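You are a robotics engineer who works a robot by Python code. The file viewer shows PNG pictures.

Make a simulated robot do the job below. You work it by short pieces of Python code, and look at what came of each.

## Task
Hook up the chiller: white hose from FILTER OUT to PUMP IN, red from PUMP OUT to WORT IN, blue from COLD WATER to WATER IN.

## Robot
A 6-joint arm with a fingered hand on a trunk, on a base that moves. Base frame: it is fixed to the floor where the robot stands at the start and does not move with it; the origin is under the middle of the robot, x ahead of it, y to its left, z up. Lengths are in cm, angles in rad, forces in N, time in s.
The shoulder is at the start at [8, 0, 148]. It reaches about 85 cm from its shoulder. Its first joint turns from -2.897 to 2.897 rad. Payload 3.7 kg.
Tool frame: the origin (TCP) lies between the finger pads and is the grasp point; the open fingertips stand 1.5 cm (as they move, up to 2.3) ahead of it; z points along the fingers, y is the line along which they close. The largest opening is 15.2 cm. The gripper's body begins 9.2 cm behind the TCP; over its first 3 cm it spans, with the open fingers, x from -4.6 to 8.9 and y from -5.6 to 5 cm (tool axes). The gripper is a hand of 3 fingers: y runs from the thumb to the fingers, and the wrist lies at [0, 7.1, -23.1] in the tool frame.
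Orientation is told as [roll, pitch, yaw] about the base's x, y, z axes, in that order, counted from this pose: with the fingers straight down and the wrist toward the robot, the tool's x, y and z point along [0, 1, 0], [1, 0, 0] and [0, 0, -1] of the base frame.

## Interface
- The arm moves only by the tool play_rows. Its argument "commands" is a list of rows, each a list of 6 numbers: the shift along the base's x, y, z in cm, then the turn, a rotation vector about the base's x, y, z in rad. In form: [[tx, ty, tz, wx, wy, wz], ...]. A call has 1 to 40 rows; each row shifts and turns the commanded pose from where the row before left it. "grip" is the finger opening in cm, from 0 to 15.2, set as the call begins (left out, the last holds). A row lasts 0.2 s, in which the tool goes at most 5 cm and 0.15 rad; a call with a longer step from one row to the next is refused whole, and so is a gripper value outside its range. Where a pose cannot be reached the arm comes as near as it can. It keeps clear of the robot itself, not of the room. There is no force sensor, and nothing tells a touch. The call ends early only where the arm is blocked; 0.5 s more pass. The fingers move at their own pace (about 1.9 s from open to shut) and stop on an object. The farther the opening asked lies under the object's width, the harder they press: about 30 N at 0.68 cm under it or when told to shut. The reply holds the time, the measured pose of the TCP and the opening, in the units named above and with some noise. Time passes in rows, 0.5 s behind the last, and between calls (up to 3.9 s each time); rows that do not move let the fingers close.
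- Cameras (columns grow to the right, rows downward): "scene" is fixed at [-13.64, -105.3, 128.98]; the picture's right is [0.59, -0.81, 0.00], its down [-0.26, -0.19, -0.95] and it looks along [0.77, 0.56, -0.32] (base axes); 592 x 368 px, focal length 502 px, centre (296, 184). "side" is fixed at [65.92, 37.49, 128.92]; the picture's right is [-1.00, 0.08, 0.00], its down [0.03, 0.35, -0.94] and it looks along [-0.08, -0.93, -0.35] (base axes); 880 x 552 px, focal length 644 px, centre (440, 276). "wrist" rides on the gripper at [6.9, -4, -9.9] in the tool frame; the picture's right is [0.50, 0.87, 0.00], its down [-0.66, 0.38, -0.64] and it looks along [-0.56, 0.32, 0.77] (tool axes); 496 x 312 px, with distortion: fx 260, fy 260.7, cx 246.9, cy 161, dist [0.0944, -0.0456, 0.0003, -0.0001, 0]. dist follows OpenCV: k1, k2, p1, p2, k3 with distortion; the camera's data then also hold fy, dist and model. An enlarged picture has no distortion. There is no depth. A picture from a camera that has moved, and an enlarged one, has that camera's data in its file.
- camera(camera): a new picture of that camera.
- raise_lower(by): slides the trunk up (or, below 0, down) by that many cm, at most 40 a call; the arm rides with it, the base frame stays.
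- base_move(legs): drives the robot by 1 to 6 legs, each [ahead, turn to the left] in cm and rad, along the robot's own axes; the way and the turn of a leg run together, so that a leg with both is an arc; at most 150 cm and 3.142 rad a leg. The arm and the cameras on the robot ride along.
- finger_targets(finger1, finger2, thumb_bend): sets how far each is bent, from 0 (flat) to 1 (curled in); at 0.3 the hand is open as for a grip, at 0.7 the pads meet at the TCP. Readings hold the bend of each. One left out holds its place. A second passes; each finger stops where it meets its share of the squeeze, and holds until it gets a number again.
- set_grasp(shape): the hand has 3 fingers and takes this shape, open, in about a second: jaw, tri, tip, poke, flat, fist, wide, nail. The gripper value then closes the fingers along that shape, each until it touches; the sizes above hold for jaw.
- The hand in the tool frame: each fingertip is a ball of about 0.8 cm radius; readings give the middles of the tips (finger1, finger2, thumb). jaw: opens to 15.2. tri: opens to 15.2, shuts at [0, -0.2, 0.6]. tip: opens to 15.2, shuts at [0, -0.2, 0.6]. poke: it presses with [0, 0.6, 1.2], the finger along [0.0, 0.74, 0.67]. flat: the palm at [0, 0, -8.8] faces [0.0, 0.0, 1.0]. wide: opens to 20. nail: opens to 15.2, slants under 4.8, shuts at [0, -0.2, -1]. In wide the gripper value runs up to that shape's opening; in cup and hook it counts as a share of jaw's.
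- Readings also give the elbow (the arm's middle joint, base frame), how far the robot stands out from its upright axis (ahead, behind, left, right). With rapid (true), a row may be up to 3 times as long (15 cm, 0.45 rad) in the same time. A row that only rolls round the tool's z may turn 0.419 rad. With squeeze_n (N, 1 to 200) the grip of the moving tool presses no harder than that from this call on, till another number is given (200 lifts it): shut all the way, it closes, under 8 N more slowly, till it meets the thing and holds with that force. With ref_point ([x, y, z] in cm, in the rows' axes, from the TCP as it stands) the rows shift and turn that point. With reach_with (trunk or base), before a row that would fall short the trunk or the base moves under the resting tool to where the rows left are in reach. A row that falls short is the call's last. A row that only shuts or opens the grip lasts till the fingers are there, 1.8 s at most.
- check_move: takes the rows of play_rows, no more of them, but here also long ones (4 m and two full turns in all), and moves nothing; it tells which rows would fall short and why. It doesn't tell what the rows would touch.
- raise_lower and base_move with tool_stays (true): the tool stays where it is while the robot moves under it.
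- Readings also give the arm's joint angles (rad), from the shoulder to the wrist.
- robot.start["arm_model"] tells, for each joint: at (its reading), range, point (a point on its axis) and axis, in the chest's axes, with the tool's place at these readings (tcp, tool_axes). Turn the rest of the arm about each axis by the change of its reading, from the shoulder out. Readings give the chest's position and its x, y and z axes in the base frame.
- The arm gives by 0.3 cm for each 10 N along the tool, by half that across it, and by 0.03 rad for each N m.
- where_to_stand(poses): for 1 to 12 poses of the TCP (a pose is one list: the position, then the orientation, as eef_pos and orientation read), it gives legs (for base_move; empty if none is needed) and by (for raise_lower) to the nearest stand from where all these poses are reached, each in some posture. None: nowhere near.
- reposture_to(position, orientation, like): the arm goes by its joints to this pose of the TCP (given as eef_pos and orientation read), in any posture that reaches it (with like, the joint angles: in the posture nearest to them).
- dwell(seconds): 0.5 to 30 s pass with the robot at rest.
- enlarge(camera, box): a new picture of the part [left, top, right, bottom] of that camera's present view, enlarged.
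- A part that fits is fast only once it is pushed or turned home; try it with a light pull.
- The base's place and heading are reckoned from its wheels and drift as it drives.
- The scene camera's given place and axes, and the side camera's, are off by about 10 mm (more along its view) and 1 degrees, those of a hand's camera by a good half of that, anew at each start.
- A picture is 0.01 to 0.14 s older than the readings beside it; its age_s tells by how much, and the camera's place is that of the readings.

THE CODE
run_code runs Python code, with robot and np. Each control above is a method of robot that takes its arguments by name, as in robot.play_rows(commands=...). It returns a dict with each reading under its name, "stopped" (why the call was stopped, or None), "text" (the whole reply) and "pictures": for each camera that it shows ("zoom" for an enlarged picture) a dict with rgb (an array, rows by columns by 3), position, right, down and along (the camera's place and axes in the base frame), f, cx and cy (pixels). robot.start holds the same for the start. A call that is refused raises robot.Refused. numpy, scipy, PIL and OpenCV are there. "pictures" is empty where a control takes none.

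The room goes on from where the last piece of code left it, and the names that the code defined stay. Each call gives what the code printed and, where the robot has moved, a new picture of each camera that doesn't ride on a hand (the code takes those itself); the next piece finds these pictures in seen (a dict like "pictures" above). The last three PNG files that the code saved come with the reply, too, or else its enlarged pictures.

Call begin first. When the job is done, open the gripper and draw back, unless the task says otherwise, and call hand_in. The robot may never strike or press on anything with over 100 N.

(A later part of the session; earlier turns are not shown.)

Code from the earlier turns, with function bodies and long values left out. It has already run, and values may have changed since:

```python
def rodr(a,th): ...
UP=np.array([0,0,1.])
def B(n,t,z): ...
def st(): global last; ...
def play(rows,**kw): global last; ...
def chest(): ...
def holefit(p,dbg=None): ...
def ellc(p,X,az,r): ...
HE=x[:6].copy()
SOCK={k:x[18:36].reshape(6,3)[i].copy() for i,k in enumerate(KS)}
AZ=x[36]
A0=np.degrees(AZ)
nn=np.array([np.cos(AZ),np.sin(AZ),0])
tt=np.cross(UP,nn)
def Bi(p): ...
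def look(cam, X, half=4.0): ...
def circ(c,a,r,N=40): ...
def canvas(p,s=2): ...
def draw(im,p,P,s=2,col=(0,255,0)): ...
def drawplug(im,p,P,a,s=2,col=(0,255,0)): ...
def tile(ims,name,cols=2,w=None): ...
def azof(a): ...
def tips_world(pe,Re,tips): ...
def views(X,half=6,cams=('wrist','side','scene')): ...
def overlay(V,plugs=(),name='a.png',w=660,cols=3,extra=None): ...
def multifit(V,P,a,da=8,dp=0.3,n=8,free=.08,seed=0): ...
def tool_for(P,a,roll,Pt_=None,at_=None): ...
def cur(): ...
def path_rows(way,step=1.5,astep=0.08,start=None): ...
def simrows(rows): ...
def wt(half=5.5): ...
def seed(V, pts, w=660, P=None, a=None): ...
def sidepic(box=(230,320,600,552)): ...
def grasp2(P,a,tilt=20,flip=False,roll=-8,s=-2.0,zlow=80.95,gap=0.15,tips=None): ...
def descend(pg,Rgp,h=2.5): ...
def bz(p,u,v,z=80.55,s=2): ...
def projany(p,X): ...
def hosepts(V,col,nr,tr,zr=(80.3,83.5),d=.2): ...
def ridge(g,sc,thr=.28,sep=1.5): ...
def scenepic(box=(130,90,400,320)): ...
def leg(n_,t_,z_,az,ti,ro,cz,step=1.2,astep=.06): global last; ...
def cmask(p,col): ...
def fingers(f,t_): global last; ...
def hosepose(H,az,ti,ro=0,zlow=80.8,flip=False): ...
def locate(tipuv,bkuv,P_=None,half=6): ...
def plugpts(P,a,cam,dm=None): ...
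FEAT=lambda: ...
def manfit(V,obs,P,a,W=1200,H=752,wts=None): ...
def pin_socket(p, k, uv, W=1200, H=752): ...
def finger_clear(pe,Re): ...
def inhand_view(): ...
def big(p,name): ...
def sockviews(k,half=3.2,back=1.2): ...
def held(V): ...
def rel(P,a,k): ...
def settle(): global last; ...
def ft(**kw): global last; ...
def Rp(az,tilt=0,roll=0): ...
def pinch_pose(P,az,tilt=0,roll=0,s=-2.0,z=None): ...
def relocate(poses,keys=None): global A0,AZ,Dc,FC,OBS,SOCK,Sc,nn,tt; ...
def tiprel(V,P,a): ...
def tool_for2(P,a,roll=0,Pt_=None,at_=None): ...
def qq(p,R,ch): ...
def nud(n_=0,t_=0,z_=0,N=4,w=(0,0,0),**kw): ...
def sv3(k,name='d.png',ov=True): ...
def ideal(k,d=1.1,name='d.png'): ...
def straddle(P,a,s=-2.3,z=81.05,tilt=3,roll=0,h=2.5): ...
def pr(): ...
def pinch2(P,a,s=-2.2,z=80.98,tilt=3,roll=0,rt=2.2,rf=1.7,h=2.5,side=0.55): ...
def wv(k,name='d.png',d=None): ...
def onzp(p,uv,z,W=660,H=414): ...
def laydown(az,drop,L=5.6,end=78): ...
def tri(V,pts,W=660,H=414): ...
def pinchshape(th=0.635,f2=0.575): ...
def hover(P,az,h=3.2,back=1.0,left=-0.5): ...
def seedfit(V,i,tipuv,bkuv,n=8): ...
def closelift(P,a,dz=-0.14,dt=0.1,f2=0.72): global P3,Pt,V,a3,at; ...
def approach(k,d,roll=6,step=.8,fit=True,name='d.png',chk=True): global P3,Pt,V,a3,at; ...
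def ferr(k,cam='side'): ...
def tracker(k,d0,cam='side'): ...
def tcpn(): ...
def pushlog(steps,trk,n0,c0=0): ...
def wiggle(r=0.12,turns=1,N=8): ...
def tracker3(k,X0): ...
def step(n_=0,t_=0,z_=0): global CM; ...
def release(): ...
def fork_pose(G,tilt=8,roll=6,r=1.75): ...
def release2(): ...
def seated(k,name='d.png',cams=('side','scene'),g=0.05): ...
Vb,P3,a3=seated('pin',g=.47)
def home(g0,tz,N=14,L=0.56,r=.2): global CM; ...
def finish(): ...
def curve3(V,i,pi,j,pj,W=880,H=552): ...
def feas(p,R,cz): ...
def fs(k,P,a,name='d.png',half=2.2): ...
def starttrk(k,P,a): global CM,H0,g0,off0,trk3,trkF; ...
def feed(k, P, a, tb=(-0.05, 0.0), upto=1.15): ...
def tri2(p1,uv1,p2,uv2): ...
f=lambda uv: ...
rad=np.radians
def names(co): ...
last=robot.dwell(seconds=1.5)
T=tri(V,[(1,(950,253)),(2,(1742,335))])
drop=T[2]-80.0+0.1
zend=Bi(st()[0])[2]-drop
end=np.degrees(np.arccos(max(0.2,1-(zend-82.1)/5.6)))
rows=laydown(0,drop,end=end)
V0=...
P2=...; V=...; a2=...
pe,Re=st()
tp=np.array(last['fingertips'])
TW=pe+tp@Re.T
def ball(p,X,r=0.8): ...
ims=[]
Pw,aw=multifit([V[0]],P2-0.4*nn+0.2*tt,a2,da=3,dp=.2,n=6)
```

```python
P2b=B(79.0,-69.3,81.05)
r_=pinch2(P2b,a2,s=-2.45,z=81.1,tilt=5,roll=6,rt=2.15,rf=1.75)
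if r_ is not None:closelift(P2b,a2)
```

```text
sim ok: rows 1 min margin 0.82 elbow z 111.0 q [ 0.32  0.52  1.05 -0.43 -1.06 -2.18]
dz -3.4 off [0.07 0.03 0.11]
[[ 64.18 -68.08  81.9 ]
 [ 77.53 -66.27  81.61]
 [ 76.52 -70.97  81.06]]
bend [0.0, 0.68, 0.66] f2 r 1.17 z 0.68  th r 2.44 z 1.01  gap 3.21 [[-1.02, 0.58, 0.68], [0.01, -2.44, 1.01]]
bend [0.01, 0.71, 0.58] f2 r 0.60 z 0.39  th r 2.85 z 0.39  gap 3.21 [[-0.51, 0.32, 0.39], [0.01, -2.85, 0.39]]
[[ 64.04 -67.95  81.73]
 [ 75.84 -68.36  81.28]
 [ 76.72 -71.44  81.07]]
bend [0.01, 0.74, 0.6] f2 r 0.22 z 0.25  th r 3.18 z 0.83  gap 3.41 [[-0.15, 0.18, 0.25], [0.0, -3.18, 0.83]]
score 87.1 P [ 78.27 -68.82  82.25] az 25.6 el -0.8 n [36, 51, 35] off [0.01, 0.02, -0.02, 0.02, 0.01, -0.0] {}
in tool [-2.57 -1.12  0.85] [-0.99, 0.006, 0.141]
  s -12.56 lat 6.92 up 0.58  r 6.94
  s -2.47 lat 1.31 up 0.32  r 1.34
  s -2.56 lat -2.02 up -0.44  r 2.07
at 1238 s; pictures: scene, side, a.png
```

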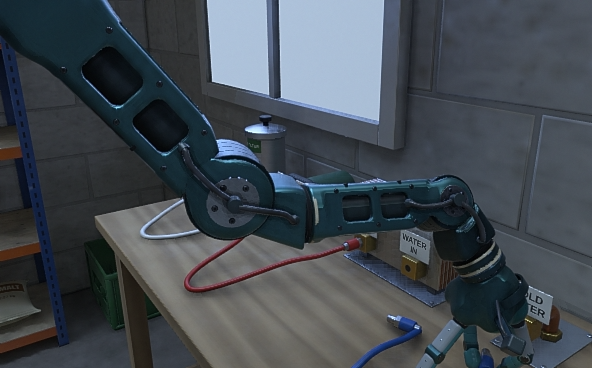

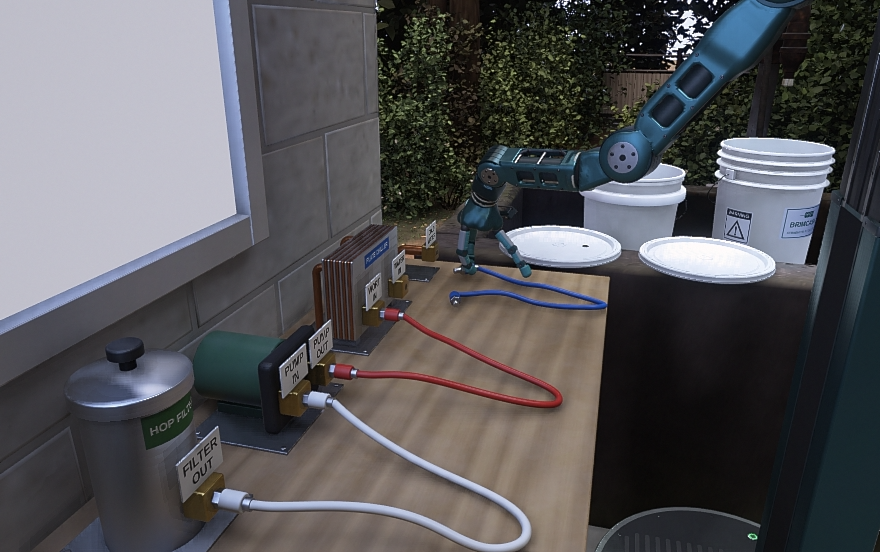

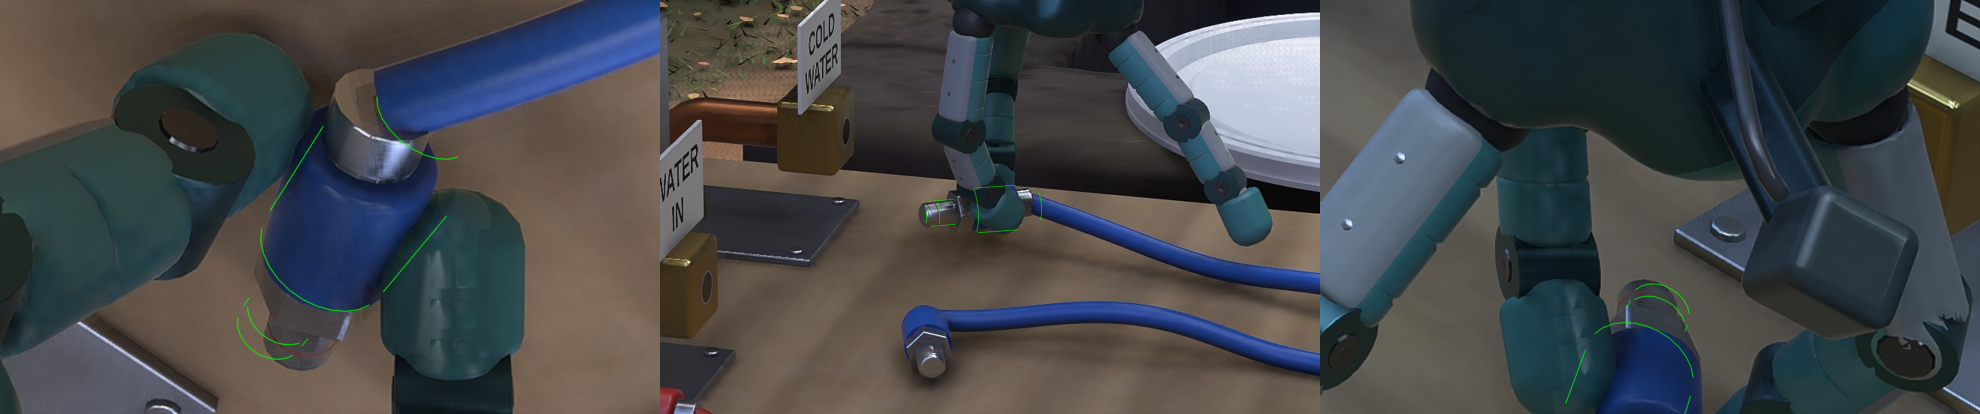

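```python
nud(0,0,-0.9,3);pr()
pe,Re=cur();tp=np.array(last['fingertips']);Cg=pe+Re@((tp[1]+tp[2])/2)
Rz=rodr(UP,rad(-24))
play(path_rows([(Cg+Rz@(pe-Cg)+0.5*tt,Rz@Re)],step=.5,astep=.06));pr()
nud(0,0,-0.35,2)
ft(finger2=0.56,thumb_bend=0.55);settle();nud(-0.5,0,4,4)
pinchshape()
V=views(B(77,-68,81),7);overlay(V,[],'a.png')
```

```text
bend [0.01, 0.74, 0.6] f2 r 0.22 z 0.25  th r 3.18 z 0.83  gap 3.41 [[-0.15, 0.18, 0.25], [0.0, -3.18, 0.83]]
bend [0.01, 0.74, 0.6] f2 r 0.22 z 0.25  th r 3.18 z 0.83  gap 3.41 [[-0.15, 0.18, 0.25], [0.0, -3.18, 0.83]]
bend [0.01, 0.57, 0.63] f2 r 3.34 z 0.68  th r 2.25 z 0.64  gap 4.89 [[-2.91, 1.64, 0.68], [0.05, -2.25, 0.64]]
at 1248 s; pictures: scene, side, a.png
```

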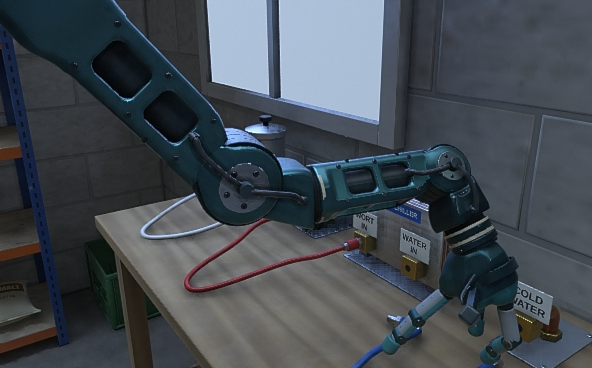

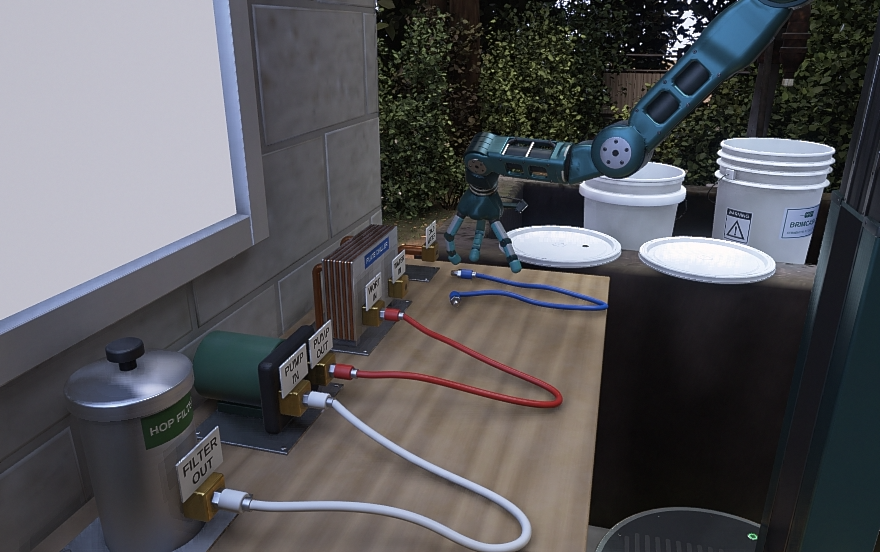

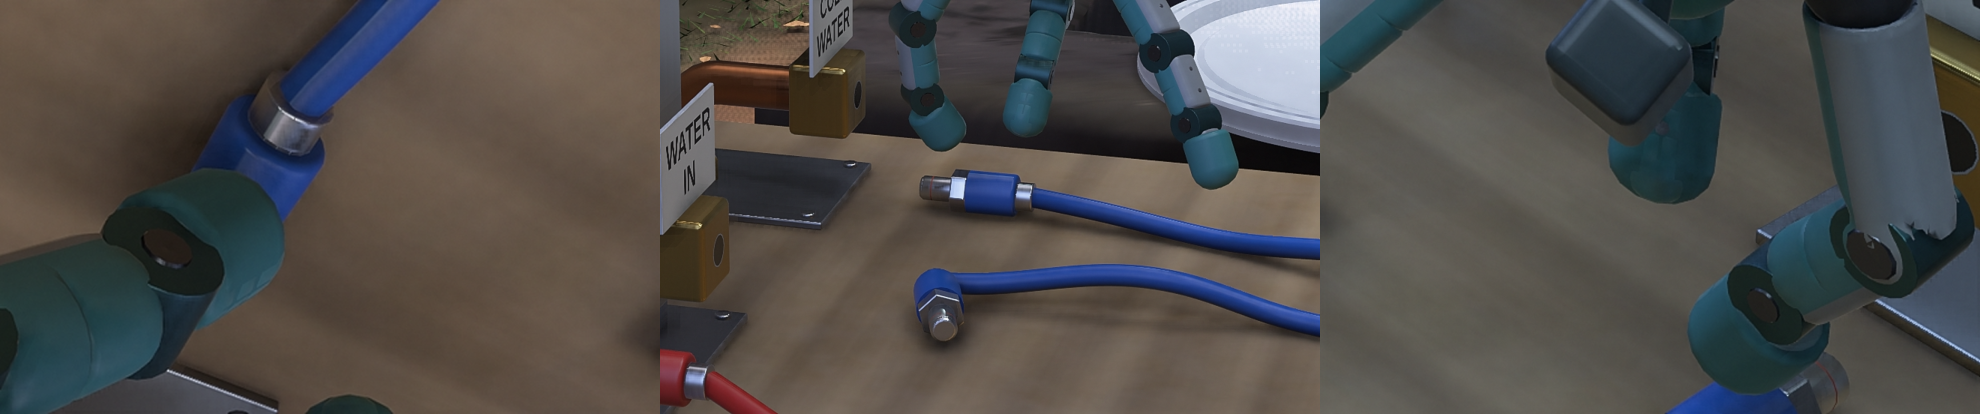

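```python
P2,a2=seedfit(V,1,(921,188),(1033,197))
if hover(P2,azof(a2)-A0,back=2.2):
    V=views(P2-1.2*a2,5.5)
    P2,a2=multifit(V[1:2]+V[2:],P2,a2,da=3,dp=.2,n=6)
    Pw,aw=multifit([V[0]],P2-0.35*nn+0.1*tt,a2,da=2,dp=.15,n=8)
    d=Pw-V[0]['position'];Pz=V[0]['position']+d*(81.03-V[0]['position'][2])/d[2];print('wrist on plane',Bi(Pz))
    overlay(V,[(P2,a2),(Pw,aw)],'a.png')
```

```text
score 123.4 P [ 79.22 -69.63  80.95] az 1.4 el 1.0 n [38, 88, 36] off [0.02, -0.08, -0.01, -0.12, -0.0, 0.01] {}
sim ok: rows 5 min margin 0.72 elbow z 109.8 q [ 0.33  0.46  1.18 -0.41 -1.12 -2.24]
score 86.4 P [ 79.28 -69.78  81.03] az 0.4 el 0.3 n [90, 7] off [0.0, 0.01, -0.01, -0.01] {}
score 25.0 P [ 79.14 -69.35  79.16] az -2.5 el -15.8 n [26] off [-0.0, -0.0] {}
wrist on plane [ 77.82 -70.39  81.03]
at 1249 s; pictures: scene, side, a.png
```

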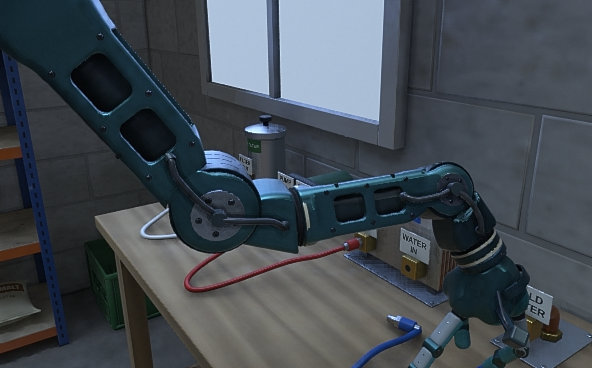

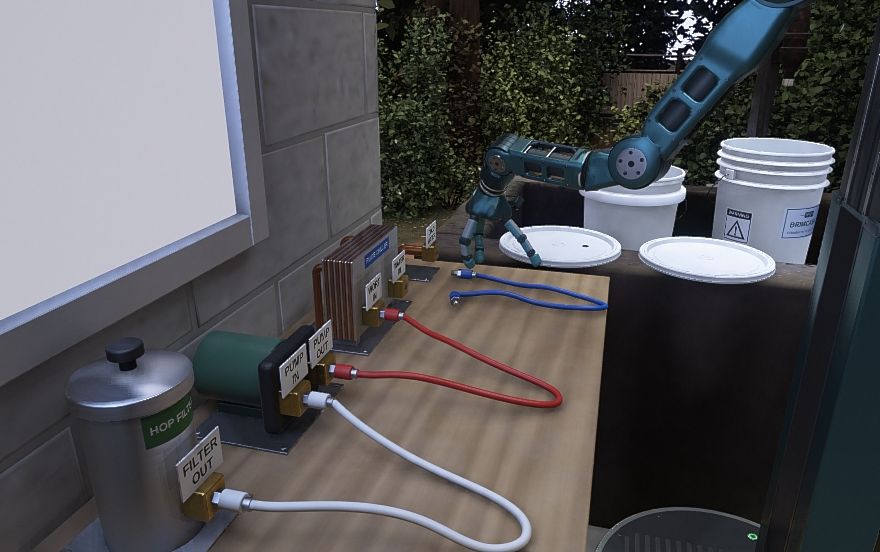

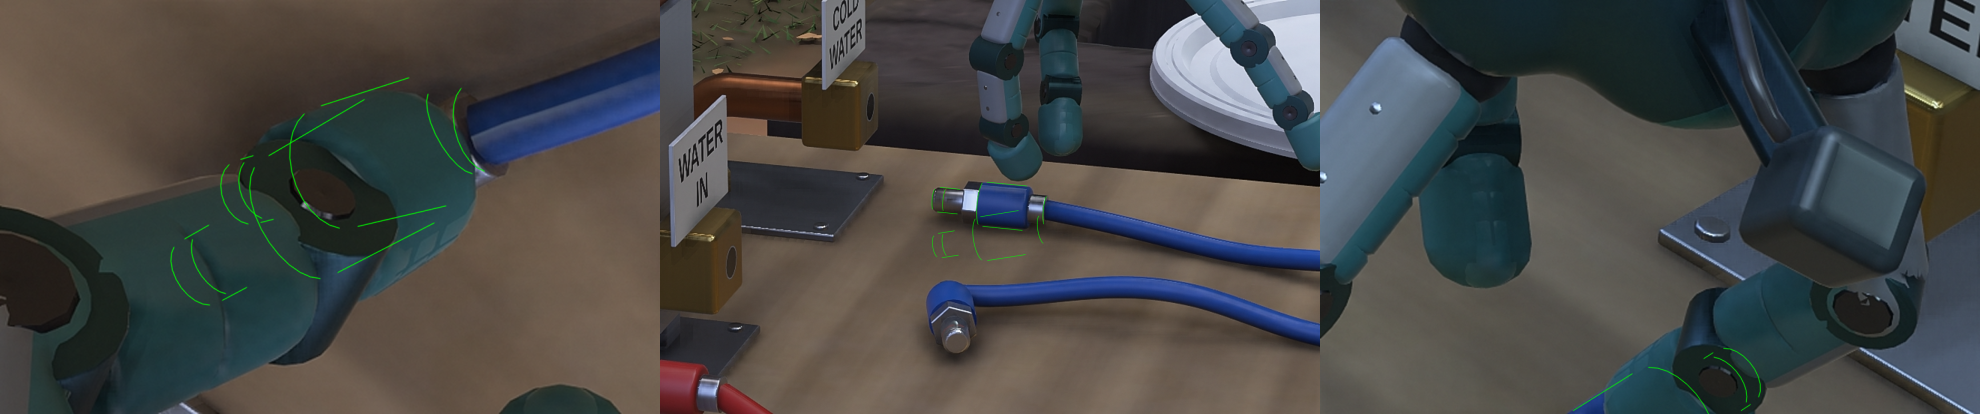

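```python
P2b=P2-0.35*nn+0.12*tt
r_=pinch2(P2b,a2,s=-2.45,z=81.08,tilt=5,roll=6,rt=2.15,rf=1.75)
V=views(P2-1.5*a2,5)
Pw,aw=multifit([V[0]],P2b,a2,da=2,dp=.15,n=8)
d=Pw-V[0]['position'];Pz=V[0]['position']+d*(81.03-V[0]['position'][2])/d[2];print('wrist on plane',Bi(Pz))
tiprel(V,Pz,aw)
Ps,as_=multifit(V[1:2],P2,a2,da=2,dp=.1,n=4)
overlay(V,[(Pw,aw)],'a.png',w=880,cols=2)
```

```text
sim ok: rows 2 min margin 0.77 elbow z 110.6 q [ 0.33  0.53  1.03 -0.41 -1.04 -2.22]
dz -3.4 off [0.14 0.18 0.04]
[[ 64.15 -68.65  81.92]
 [ 77.52 -66.52  81.44]
 [ 76.67 -71.17  80.99]]
score 55.3 P [ 79.21 -69.11  81.  ] az -0.2 el 0.9 n [57] off [0.01, -0.0] {}
wrist on plane [ 79.18 -69.13  81.03]
  s -15.02 lat 0.43 up 1.12  r 1.20
  s -1.66 lat 2.61 up 0.43  r 2.65
  s -2.50 lat -2.05 up -0.00  r 2.05
score 35.7 P [ 79.57 -70.32  80.71] az 3.2 el 0.2 n [39] off [-0.0, -0.0] {}
at 1253 s; pictures: scene, side, a.png
```

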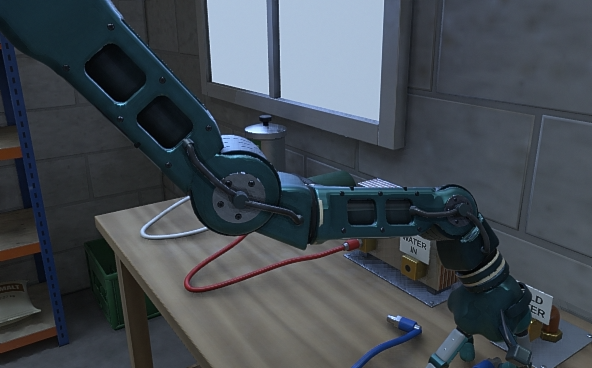

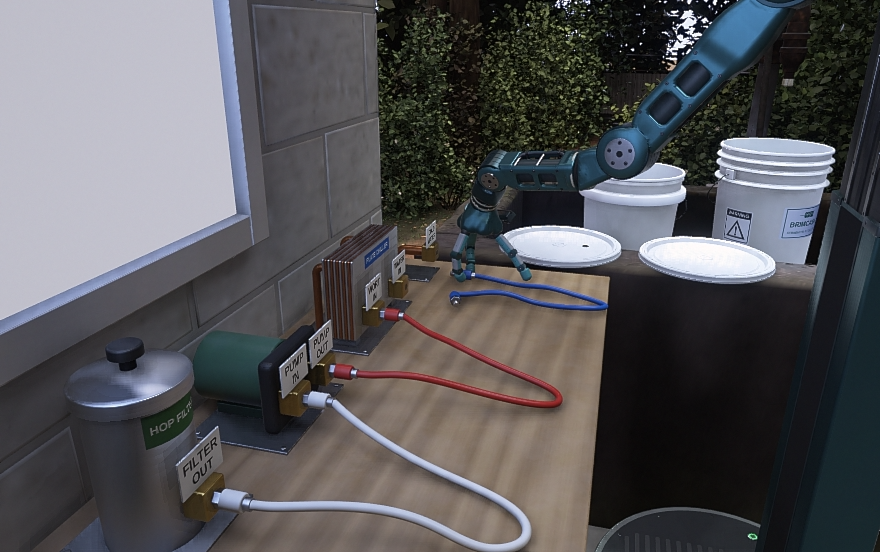

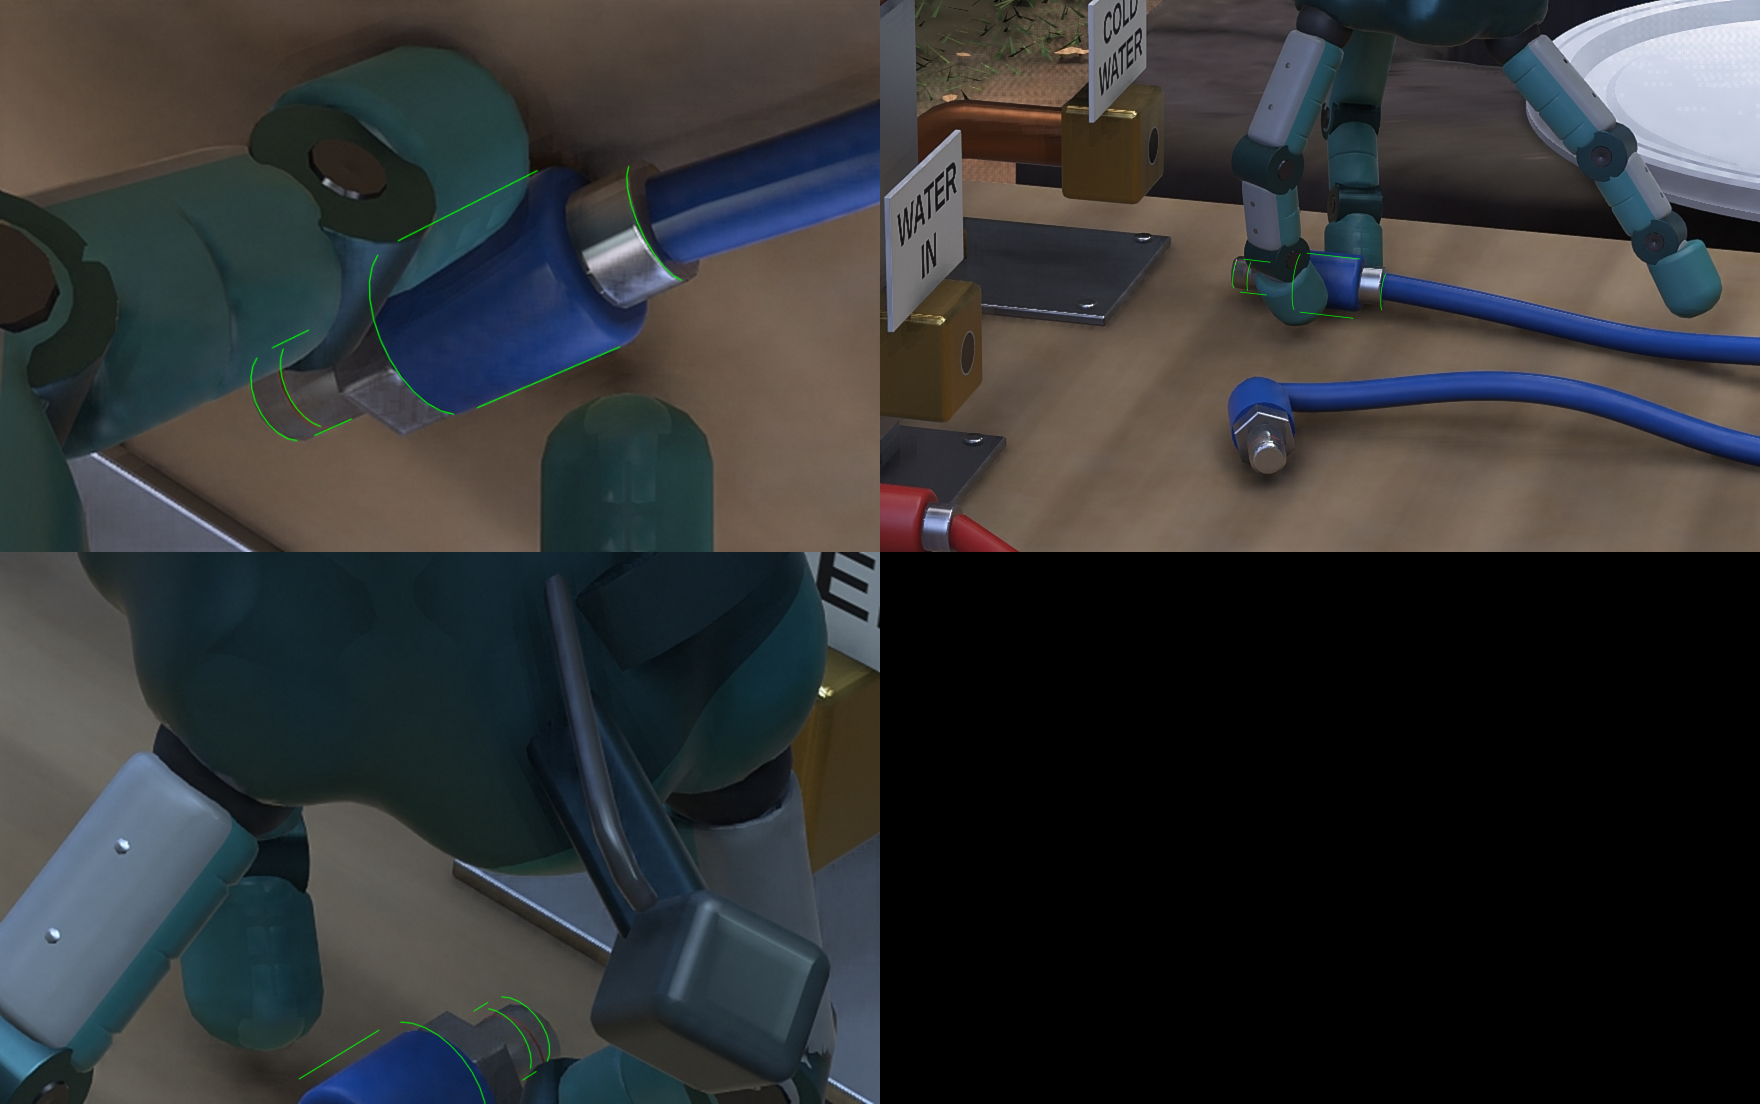

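```python
closelift(P2b,a2,dz=-0.03,dt=0.1,f2=0.70)
```

```text
bend [0.01, 0.67, 0.61] f2 r 1.28 z 0.86  th r 2.34 z 0.61  gap 3.18 [[-1.13, 0.61, 0.86], [0.02, -2.34, 0.61]]
bend [0.01, 0.66, 0.63] f2 r 1.33 z 0.92  th r 2.28 z 0.73  gap 3.16 [[-1.16, 0.65, 0.92], [0.02, -2.28, 0.73]]
[[ 64.01 -68.56  81.94]
 [ 76.29 -68.03  81.01]
 [ 76.54 -71.18  80.91]]
bend [0.01, 0.66, 0.63] f2 r 1.33 z 0.92  th r 2.17 z 0.59  gap 3.06 [[-1.16, 0.65, 0.92], [-0.03, -2.17, 0.59]]
score 90.0 P [ 79.06 -69.09  82.22] az 6.3 el 0.5 n [46, 53, 42] off [0.1, 0.06, -0.07, -0.02, 0.07, 0.11] {}
in tool [-3.16 -1.62  1.09] [-0.933, -0.35, 0.088]
  s -14.93 lat 2.21 up 1.16  r 2.50
  s -2.68 lat 1.42 up 0.07  r 1.42
  s -2.77 lat -1.64 up 0.10  r 1.64
at 1259 s; pictures: scene, side, a.png
```

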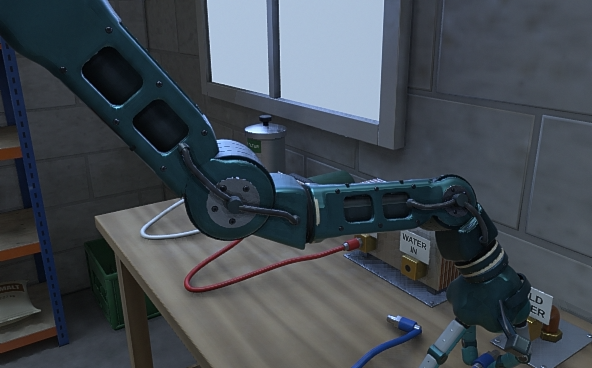

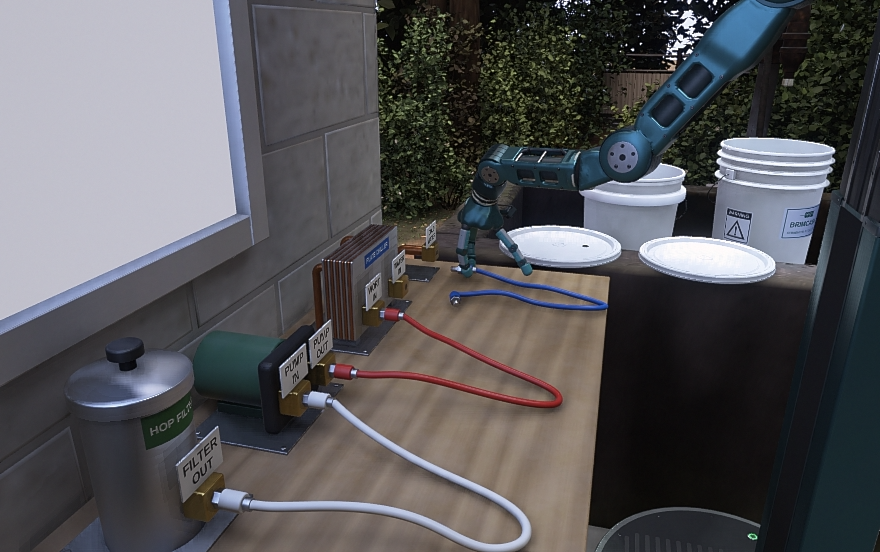

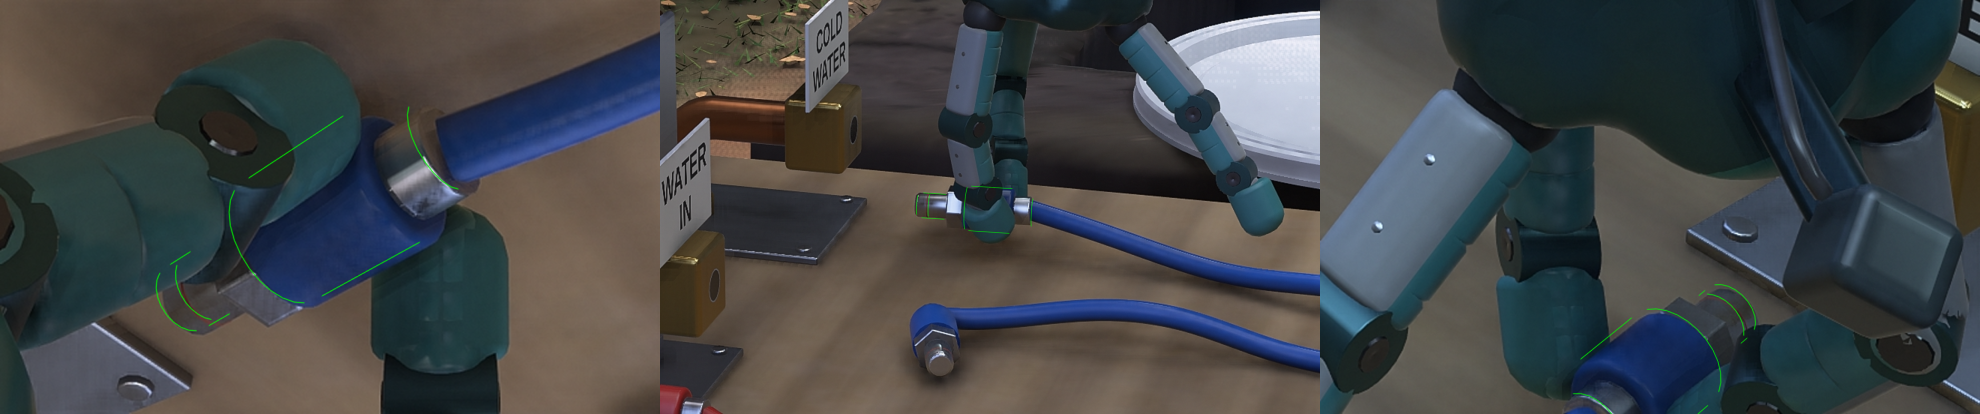

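```python
k='cold'
nud(0,0,2,3)
last=robot.raise_lower(by=-8.0,tool_stays=True);pr();print(chest())
approach(k,4.5,name='a.png')
print(simrows([[*(nn*.5),0,0,0]]*12))
```

```text
bend [0.01, 0.66, 0.63] f2 r 1.33 z 0.92  th r 2.17 z 0.59  gap 3.06 [[-1.16, 0.65, 0.92], [-0.03, -2.17, 0.59]]
(-0.37, -54.13, np.float64(-0.3694570004425567), 131.05)
sim ok: rows 12 min margin 0.58 elbow z 103.5 q [ 0.27  0.71  1.07 -0.44 -1.32 -2.16]
bend [0.01, 0.66, 0.63] f2 r 1.33 z 0.92  th r 2.17 z 0.59  gap 3.06 [[-1.16, 0.65, 0.92], [-0.03, -2.17, 0.59]]
score 92.3 P [ 79.64 -69.55  85.49] az -0.1 el 0.5 n [46, 47, 40] off [0.09, 0.07, -0.02, 0.01, 0.07, 0.08] {}
nut [-4.4   0.11 -0.01] tip [-2.8   0.11 -0.  ] az -0.1 el 0.5
in tool [-3.18 -1.61  1.1 ] [-0.93, -0.358, 0.081]
sim ok: rows 12 min margin 0.59 elbow z 104.3 q [ 0.27  0.77  0.96 -0.46 -1.27 -2.13]
True
at 1263 s; pictures: scene, side, a.png
```

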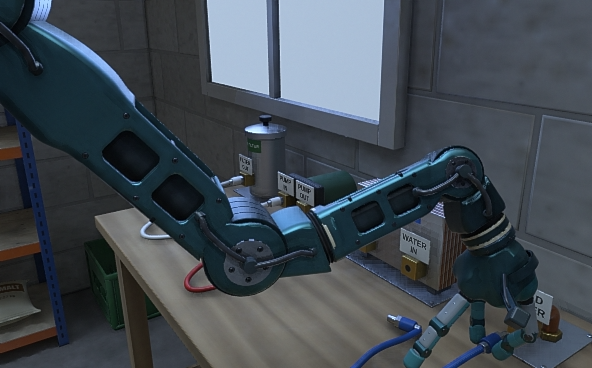

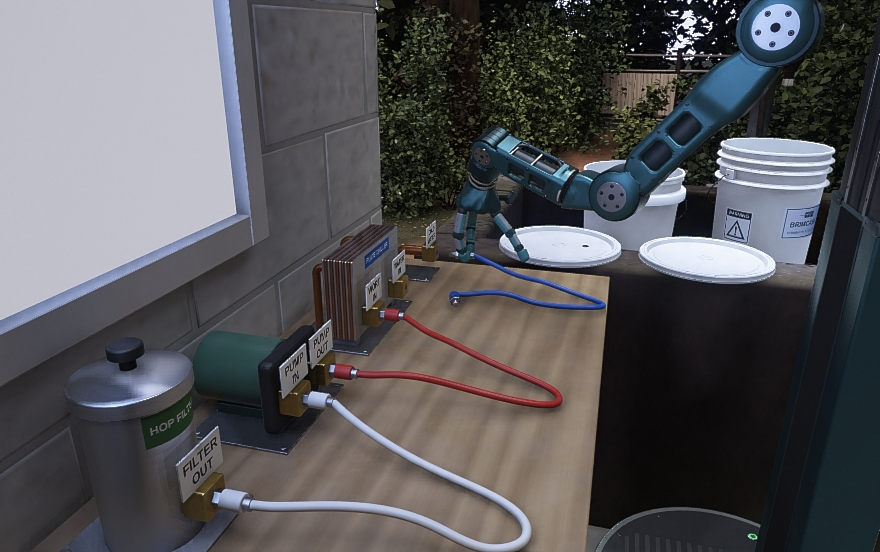

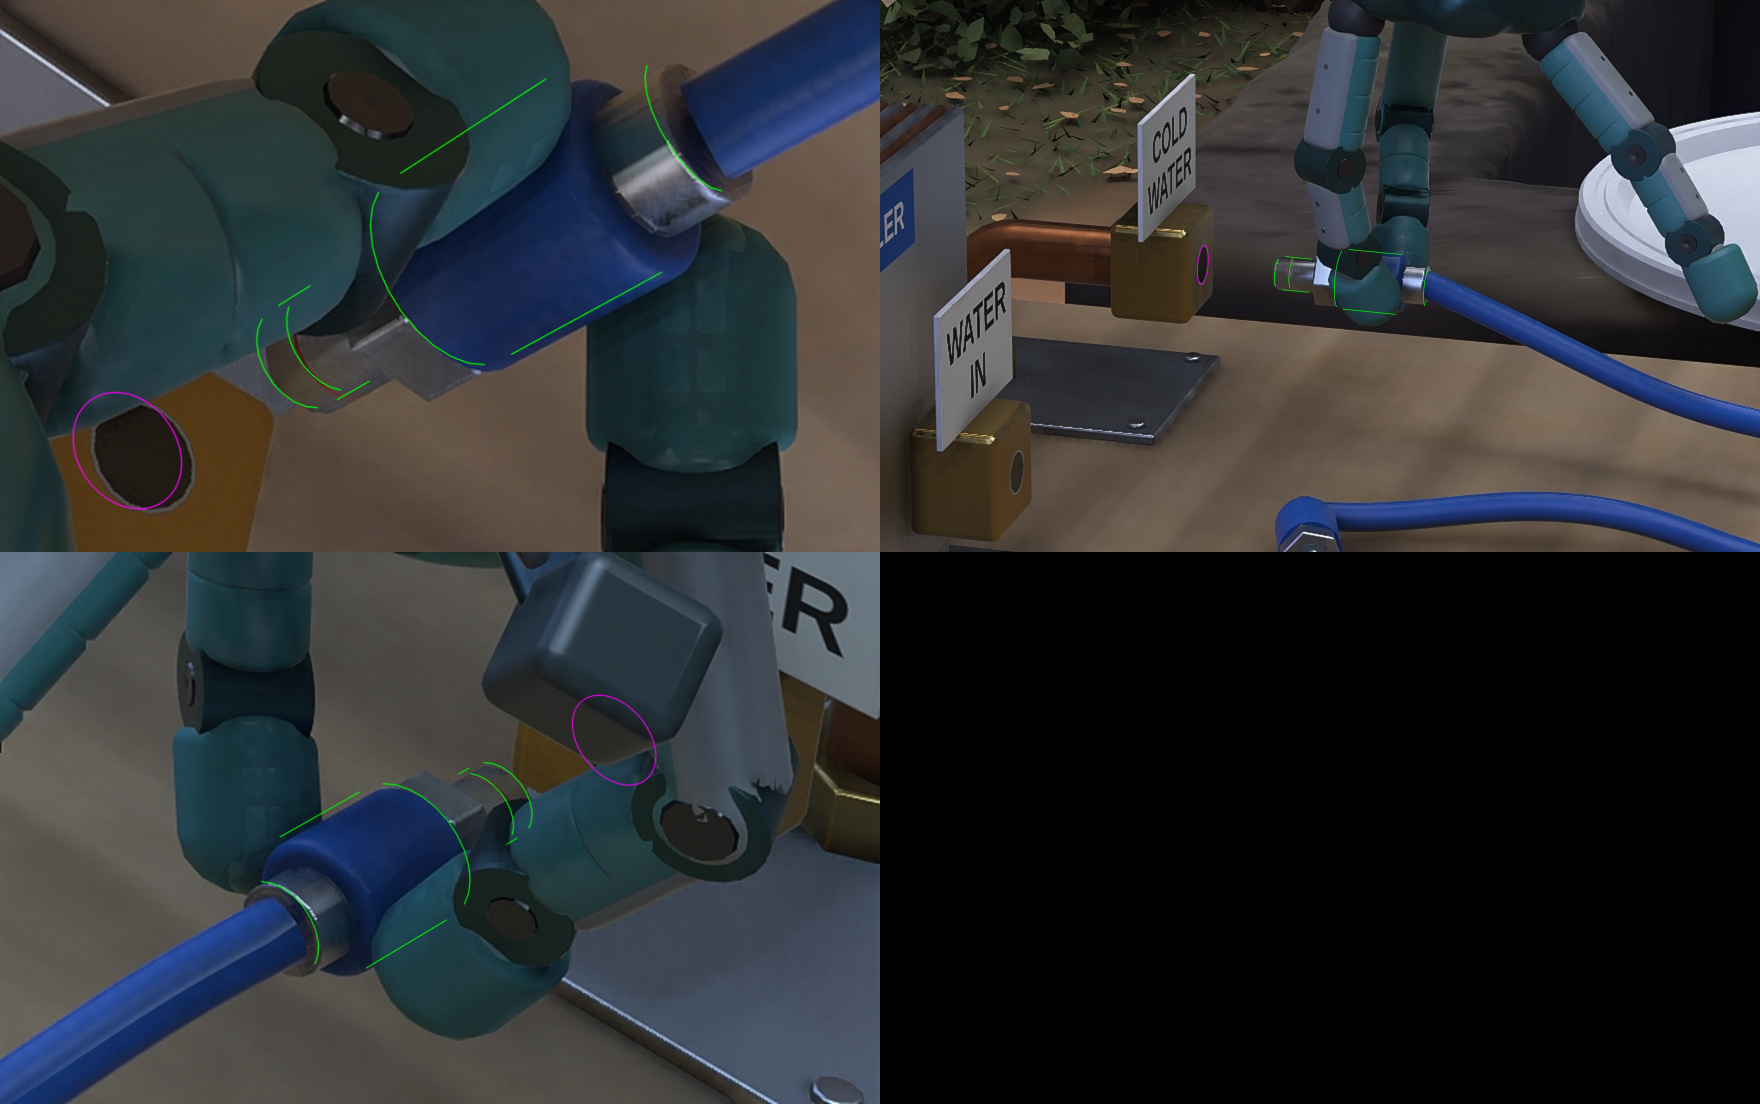

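```python
def holeoff(p,k):
    hs=holefit(p);uv=ellc(p,SOCK[k],AZ,.73)
    if not hs:print('none');return
    hs.sort(key=lambda o:np.hypot(*(np.array(o[0][0])-uv)));d=np.array(hs[0][0][0])-uv
    print(p['cam'],'hole off cm',d/p['f']*np.linalg.norm(SOCK[k]-p['position']))
holeoff(V0[2],'cold');holeoff(V0[1],'cold');holeoff(look('side',SOCK['cold'],2),'cold');holeoff(look('side',SOCK['water'],2),'water');holeoff(look('scene',SOCK['water'],2),'water')
overlay([V0[2]],[],'b.png',extra=[circ(SOCK[k],nn,.73)],w=880)
approach(k,2.35,step=.6,name='a.png')
P4,a4=fs(k,P3,a3)
```

```text
none
side hole off cm [-6.75  7.52]
side hole off cm [-6.75  7.53]
side hole off cm [-0.02  0.01]
scene hole off cm [0.04 0.04]
sim ok: rows 9 min margin 0.59 elbow z 104.3 q [ 0.28  0.72  1.06 -0.45 -1.31 -2.17]
bend [0.01, 0.66, 0.63] f2 r 1.33 z 0.92  th r 2.17 z 0.59  gap 3.06 [[-1.16, 0.65, 0.92], [-0.03, -2.17, 0.59]]
score 99.8 P [ 81.71 -69.76  85.49] az -0.0 el -0.0 n [44, 50, 41] off [0.09, 0.06, 0.0, -0.02, 0.04, 0.06] {}
nut [-2.33 -0.1  -0.02] tip [-0.73 -0.1  -0.02] az -0.0 el -0.0
in tool [-3.17 -1.62  1.06] [-0.932, -0.354, 0.079]
score 80.7 P [ 81.74 -69.83  85.45] az -0.1 el 0.1 n [50, 42] off [0.01, -0.03, -0.04, -0.0] {}
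nut [-2.3  -0.16 -0.05] tip [-0.7  -0.17 -0.05] az -0.1 el 0.1
at 1264 s; pictures: scene, side, b.png, a.png, d.png
```

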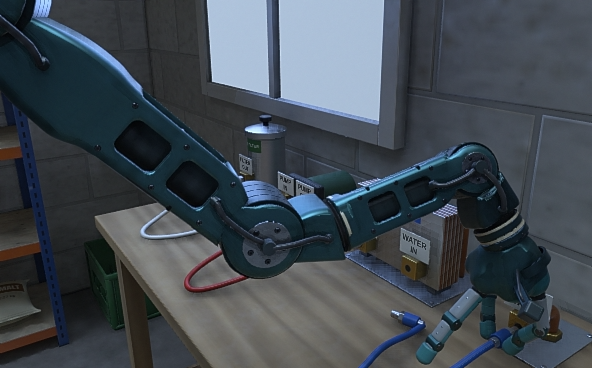

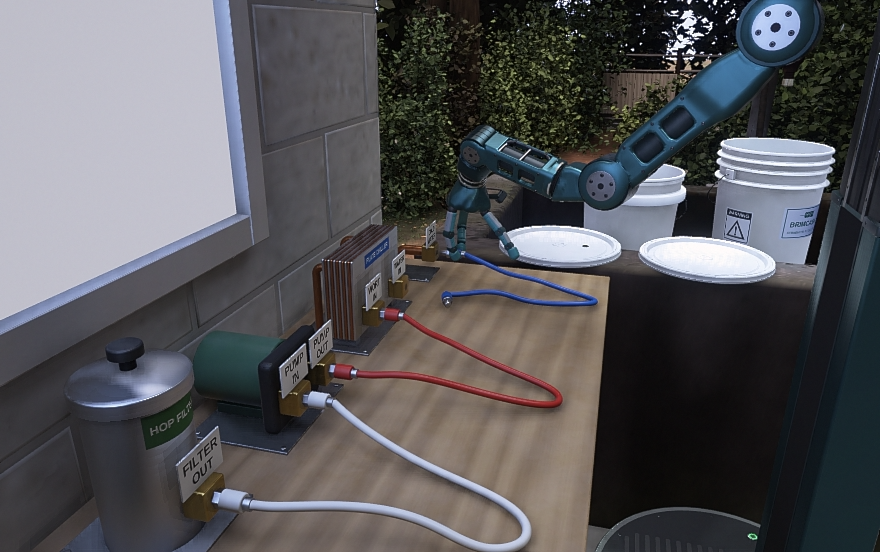

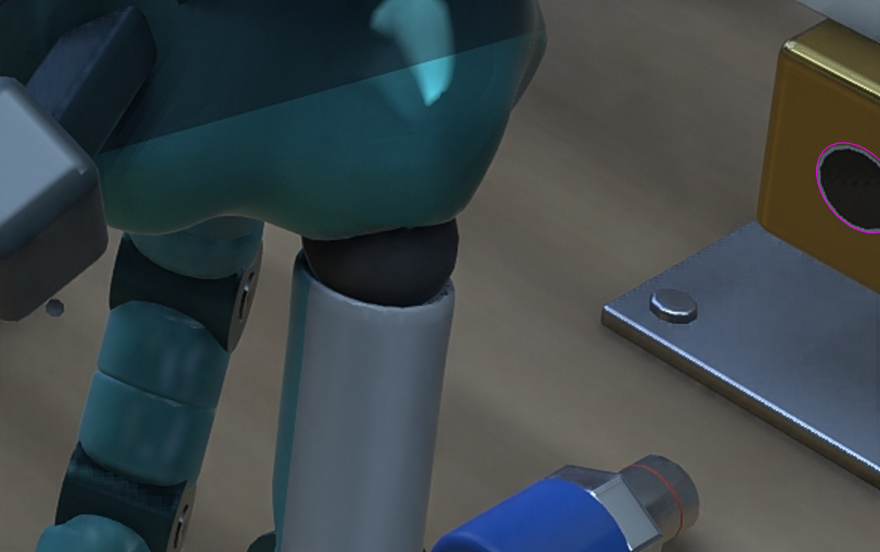

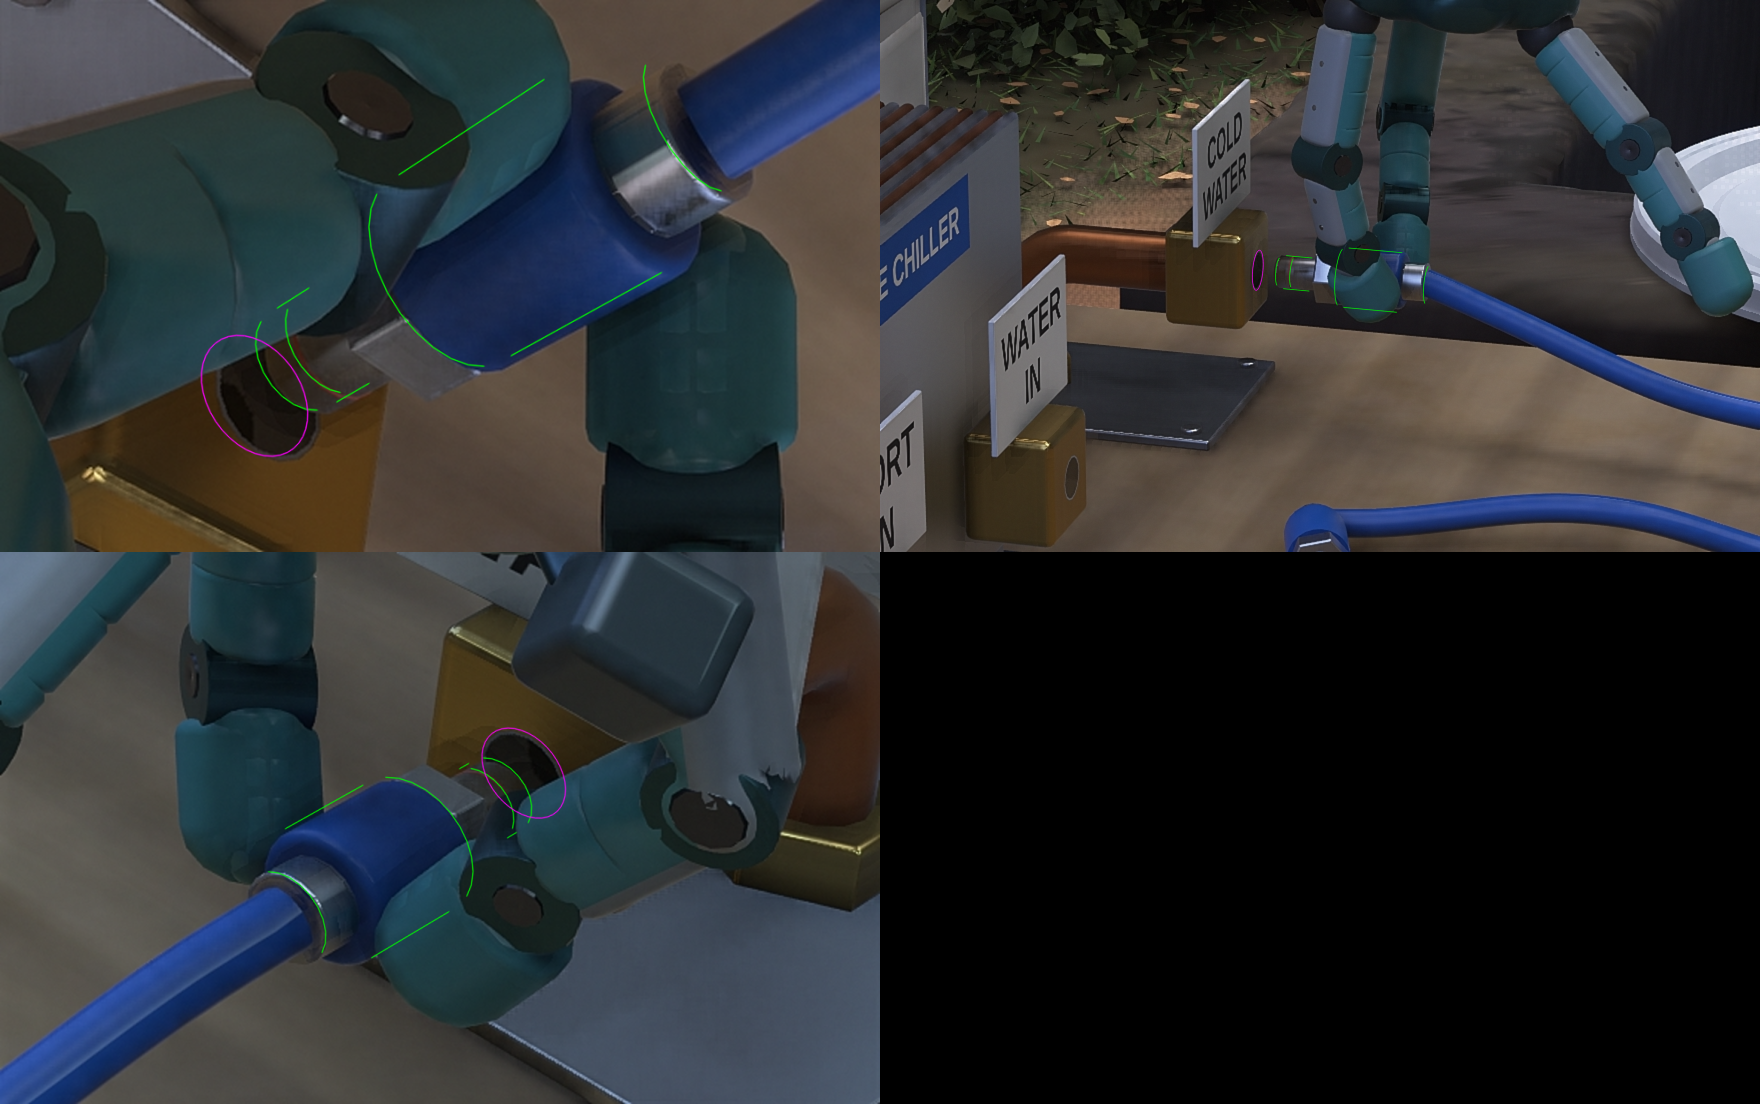

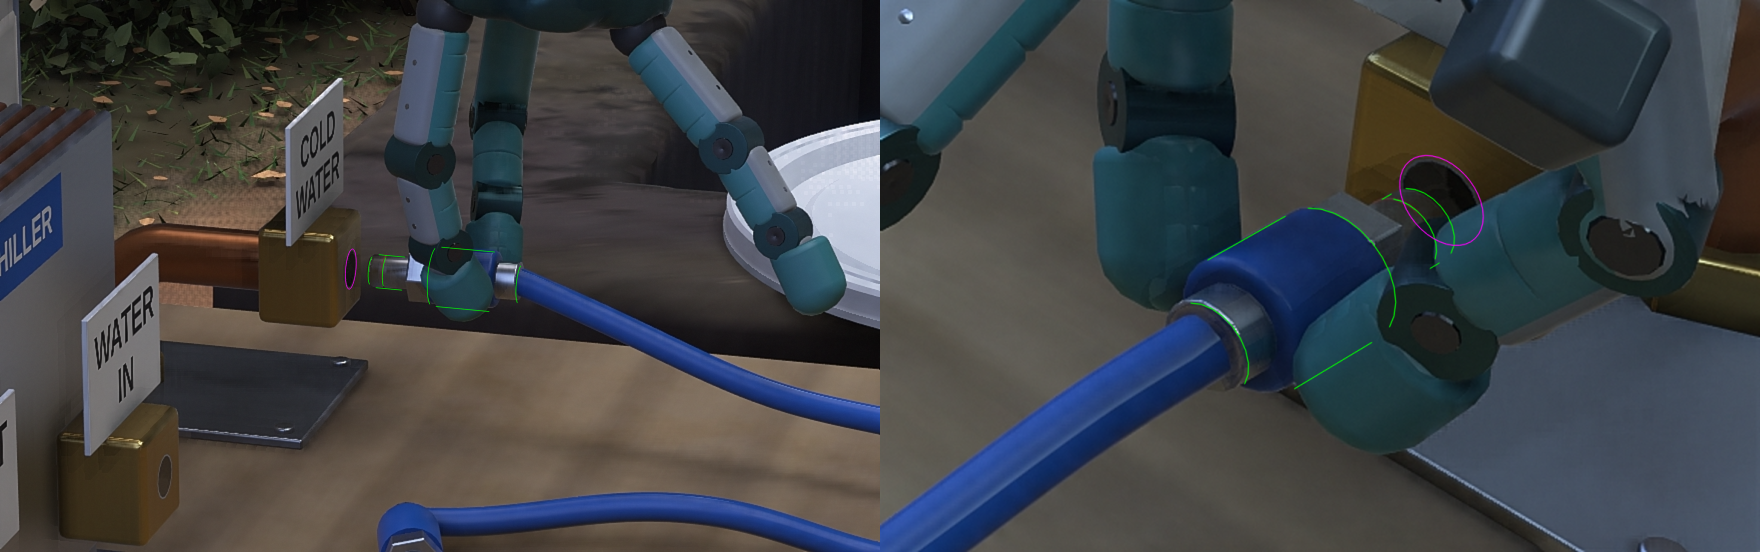

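```python
P5=feed(k,P4,a4,tb=(-0.02,0.0));pr()
overlay([look('wrist',SOCK[k]-1.6*nn,4.2),ferr(k),ferr(k,'scene')],[],'b.png',w=880,cols=2)
```

```text
g0 2.30 ferrule rel [-5.9  -0.16 -0.06]
cmd [0.35 0.12 0.04] hand [0.47 0.2  0.05] plug [0.35 0.13 0.06] 0.01 [0.98, 0.98]
cmd [0.7  0.13 0.03] hand [0.7  0.21 0.01] plug [0.67 0.17 0.01] 0.01 [0.99, 0.96]
cmd [1.05 0.11 0.06] hand [1.03 0.19 0.07] plug [0.99 0.21 0.01] 0.01 [0.98, 0.96]
cmd [1.21 0.06 0.09] hand [1.12 0.09 0.06] plug [1.11 0.18 0.05] 0.01 [0.99, 0.94]
bend [0.01, 0.66, 0.63] f2 r 1.33 z 0.92  th r 2.17 z 0.59  gap 3.06 [[-1.16, 0.65, 0.92], [-0.03, -2.17, 0.59]]
at 1267 s; pictures: scene, side, b.png
```

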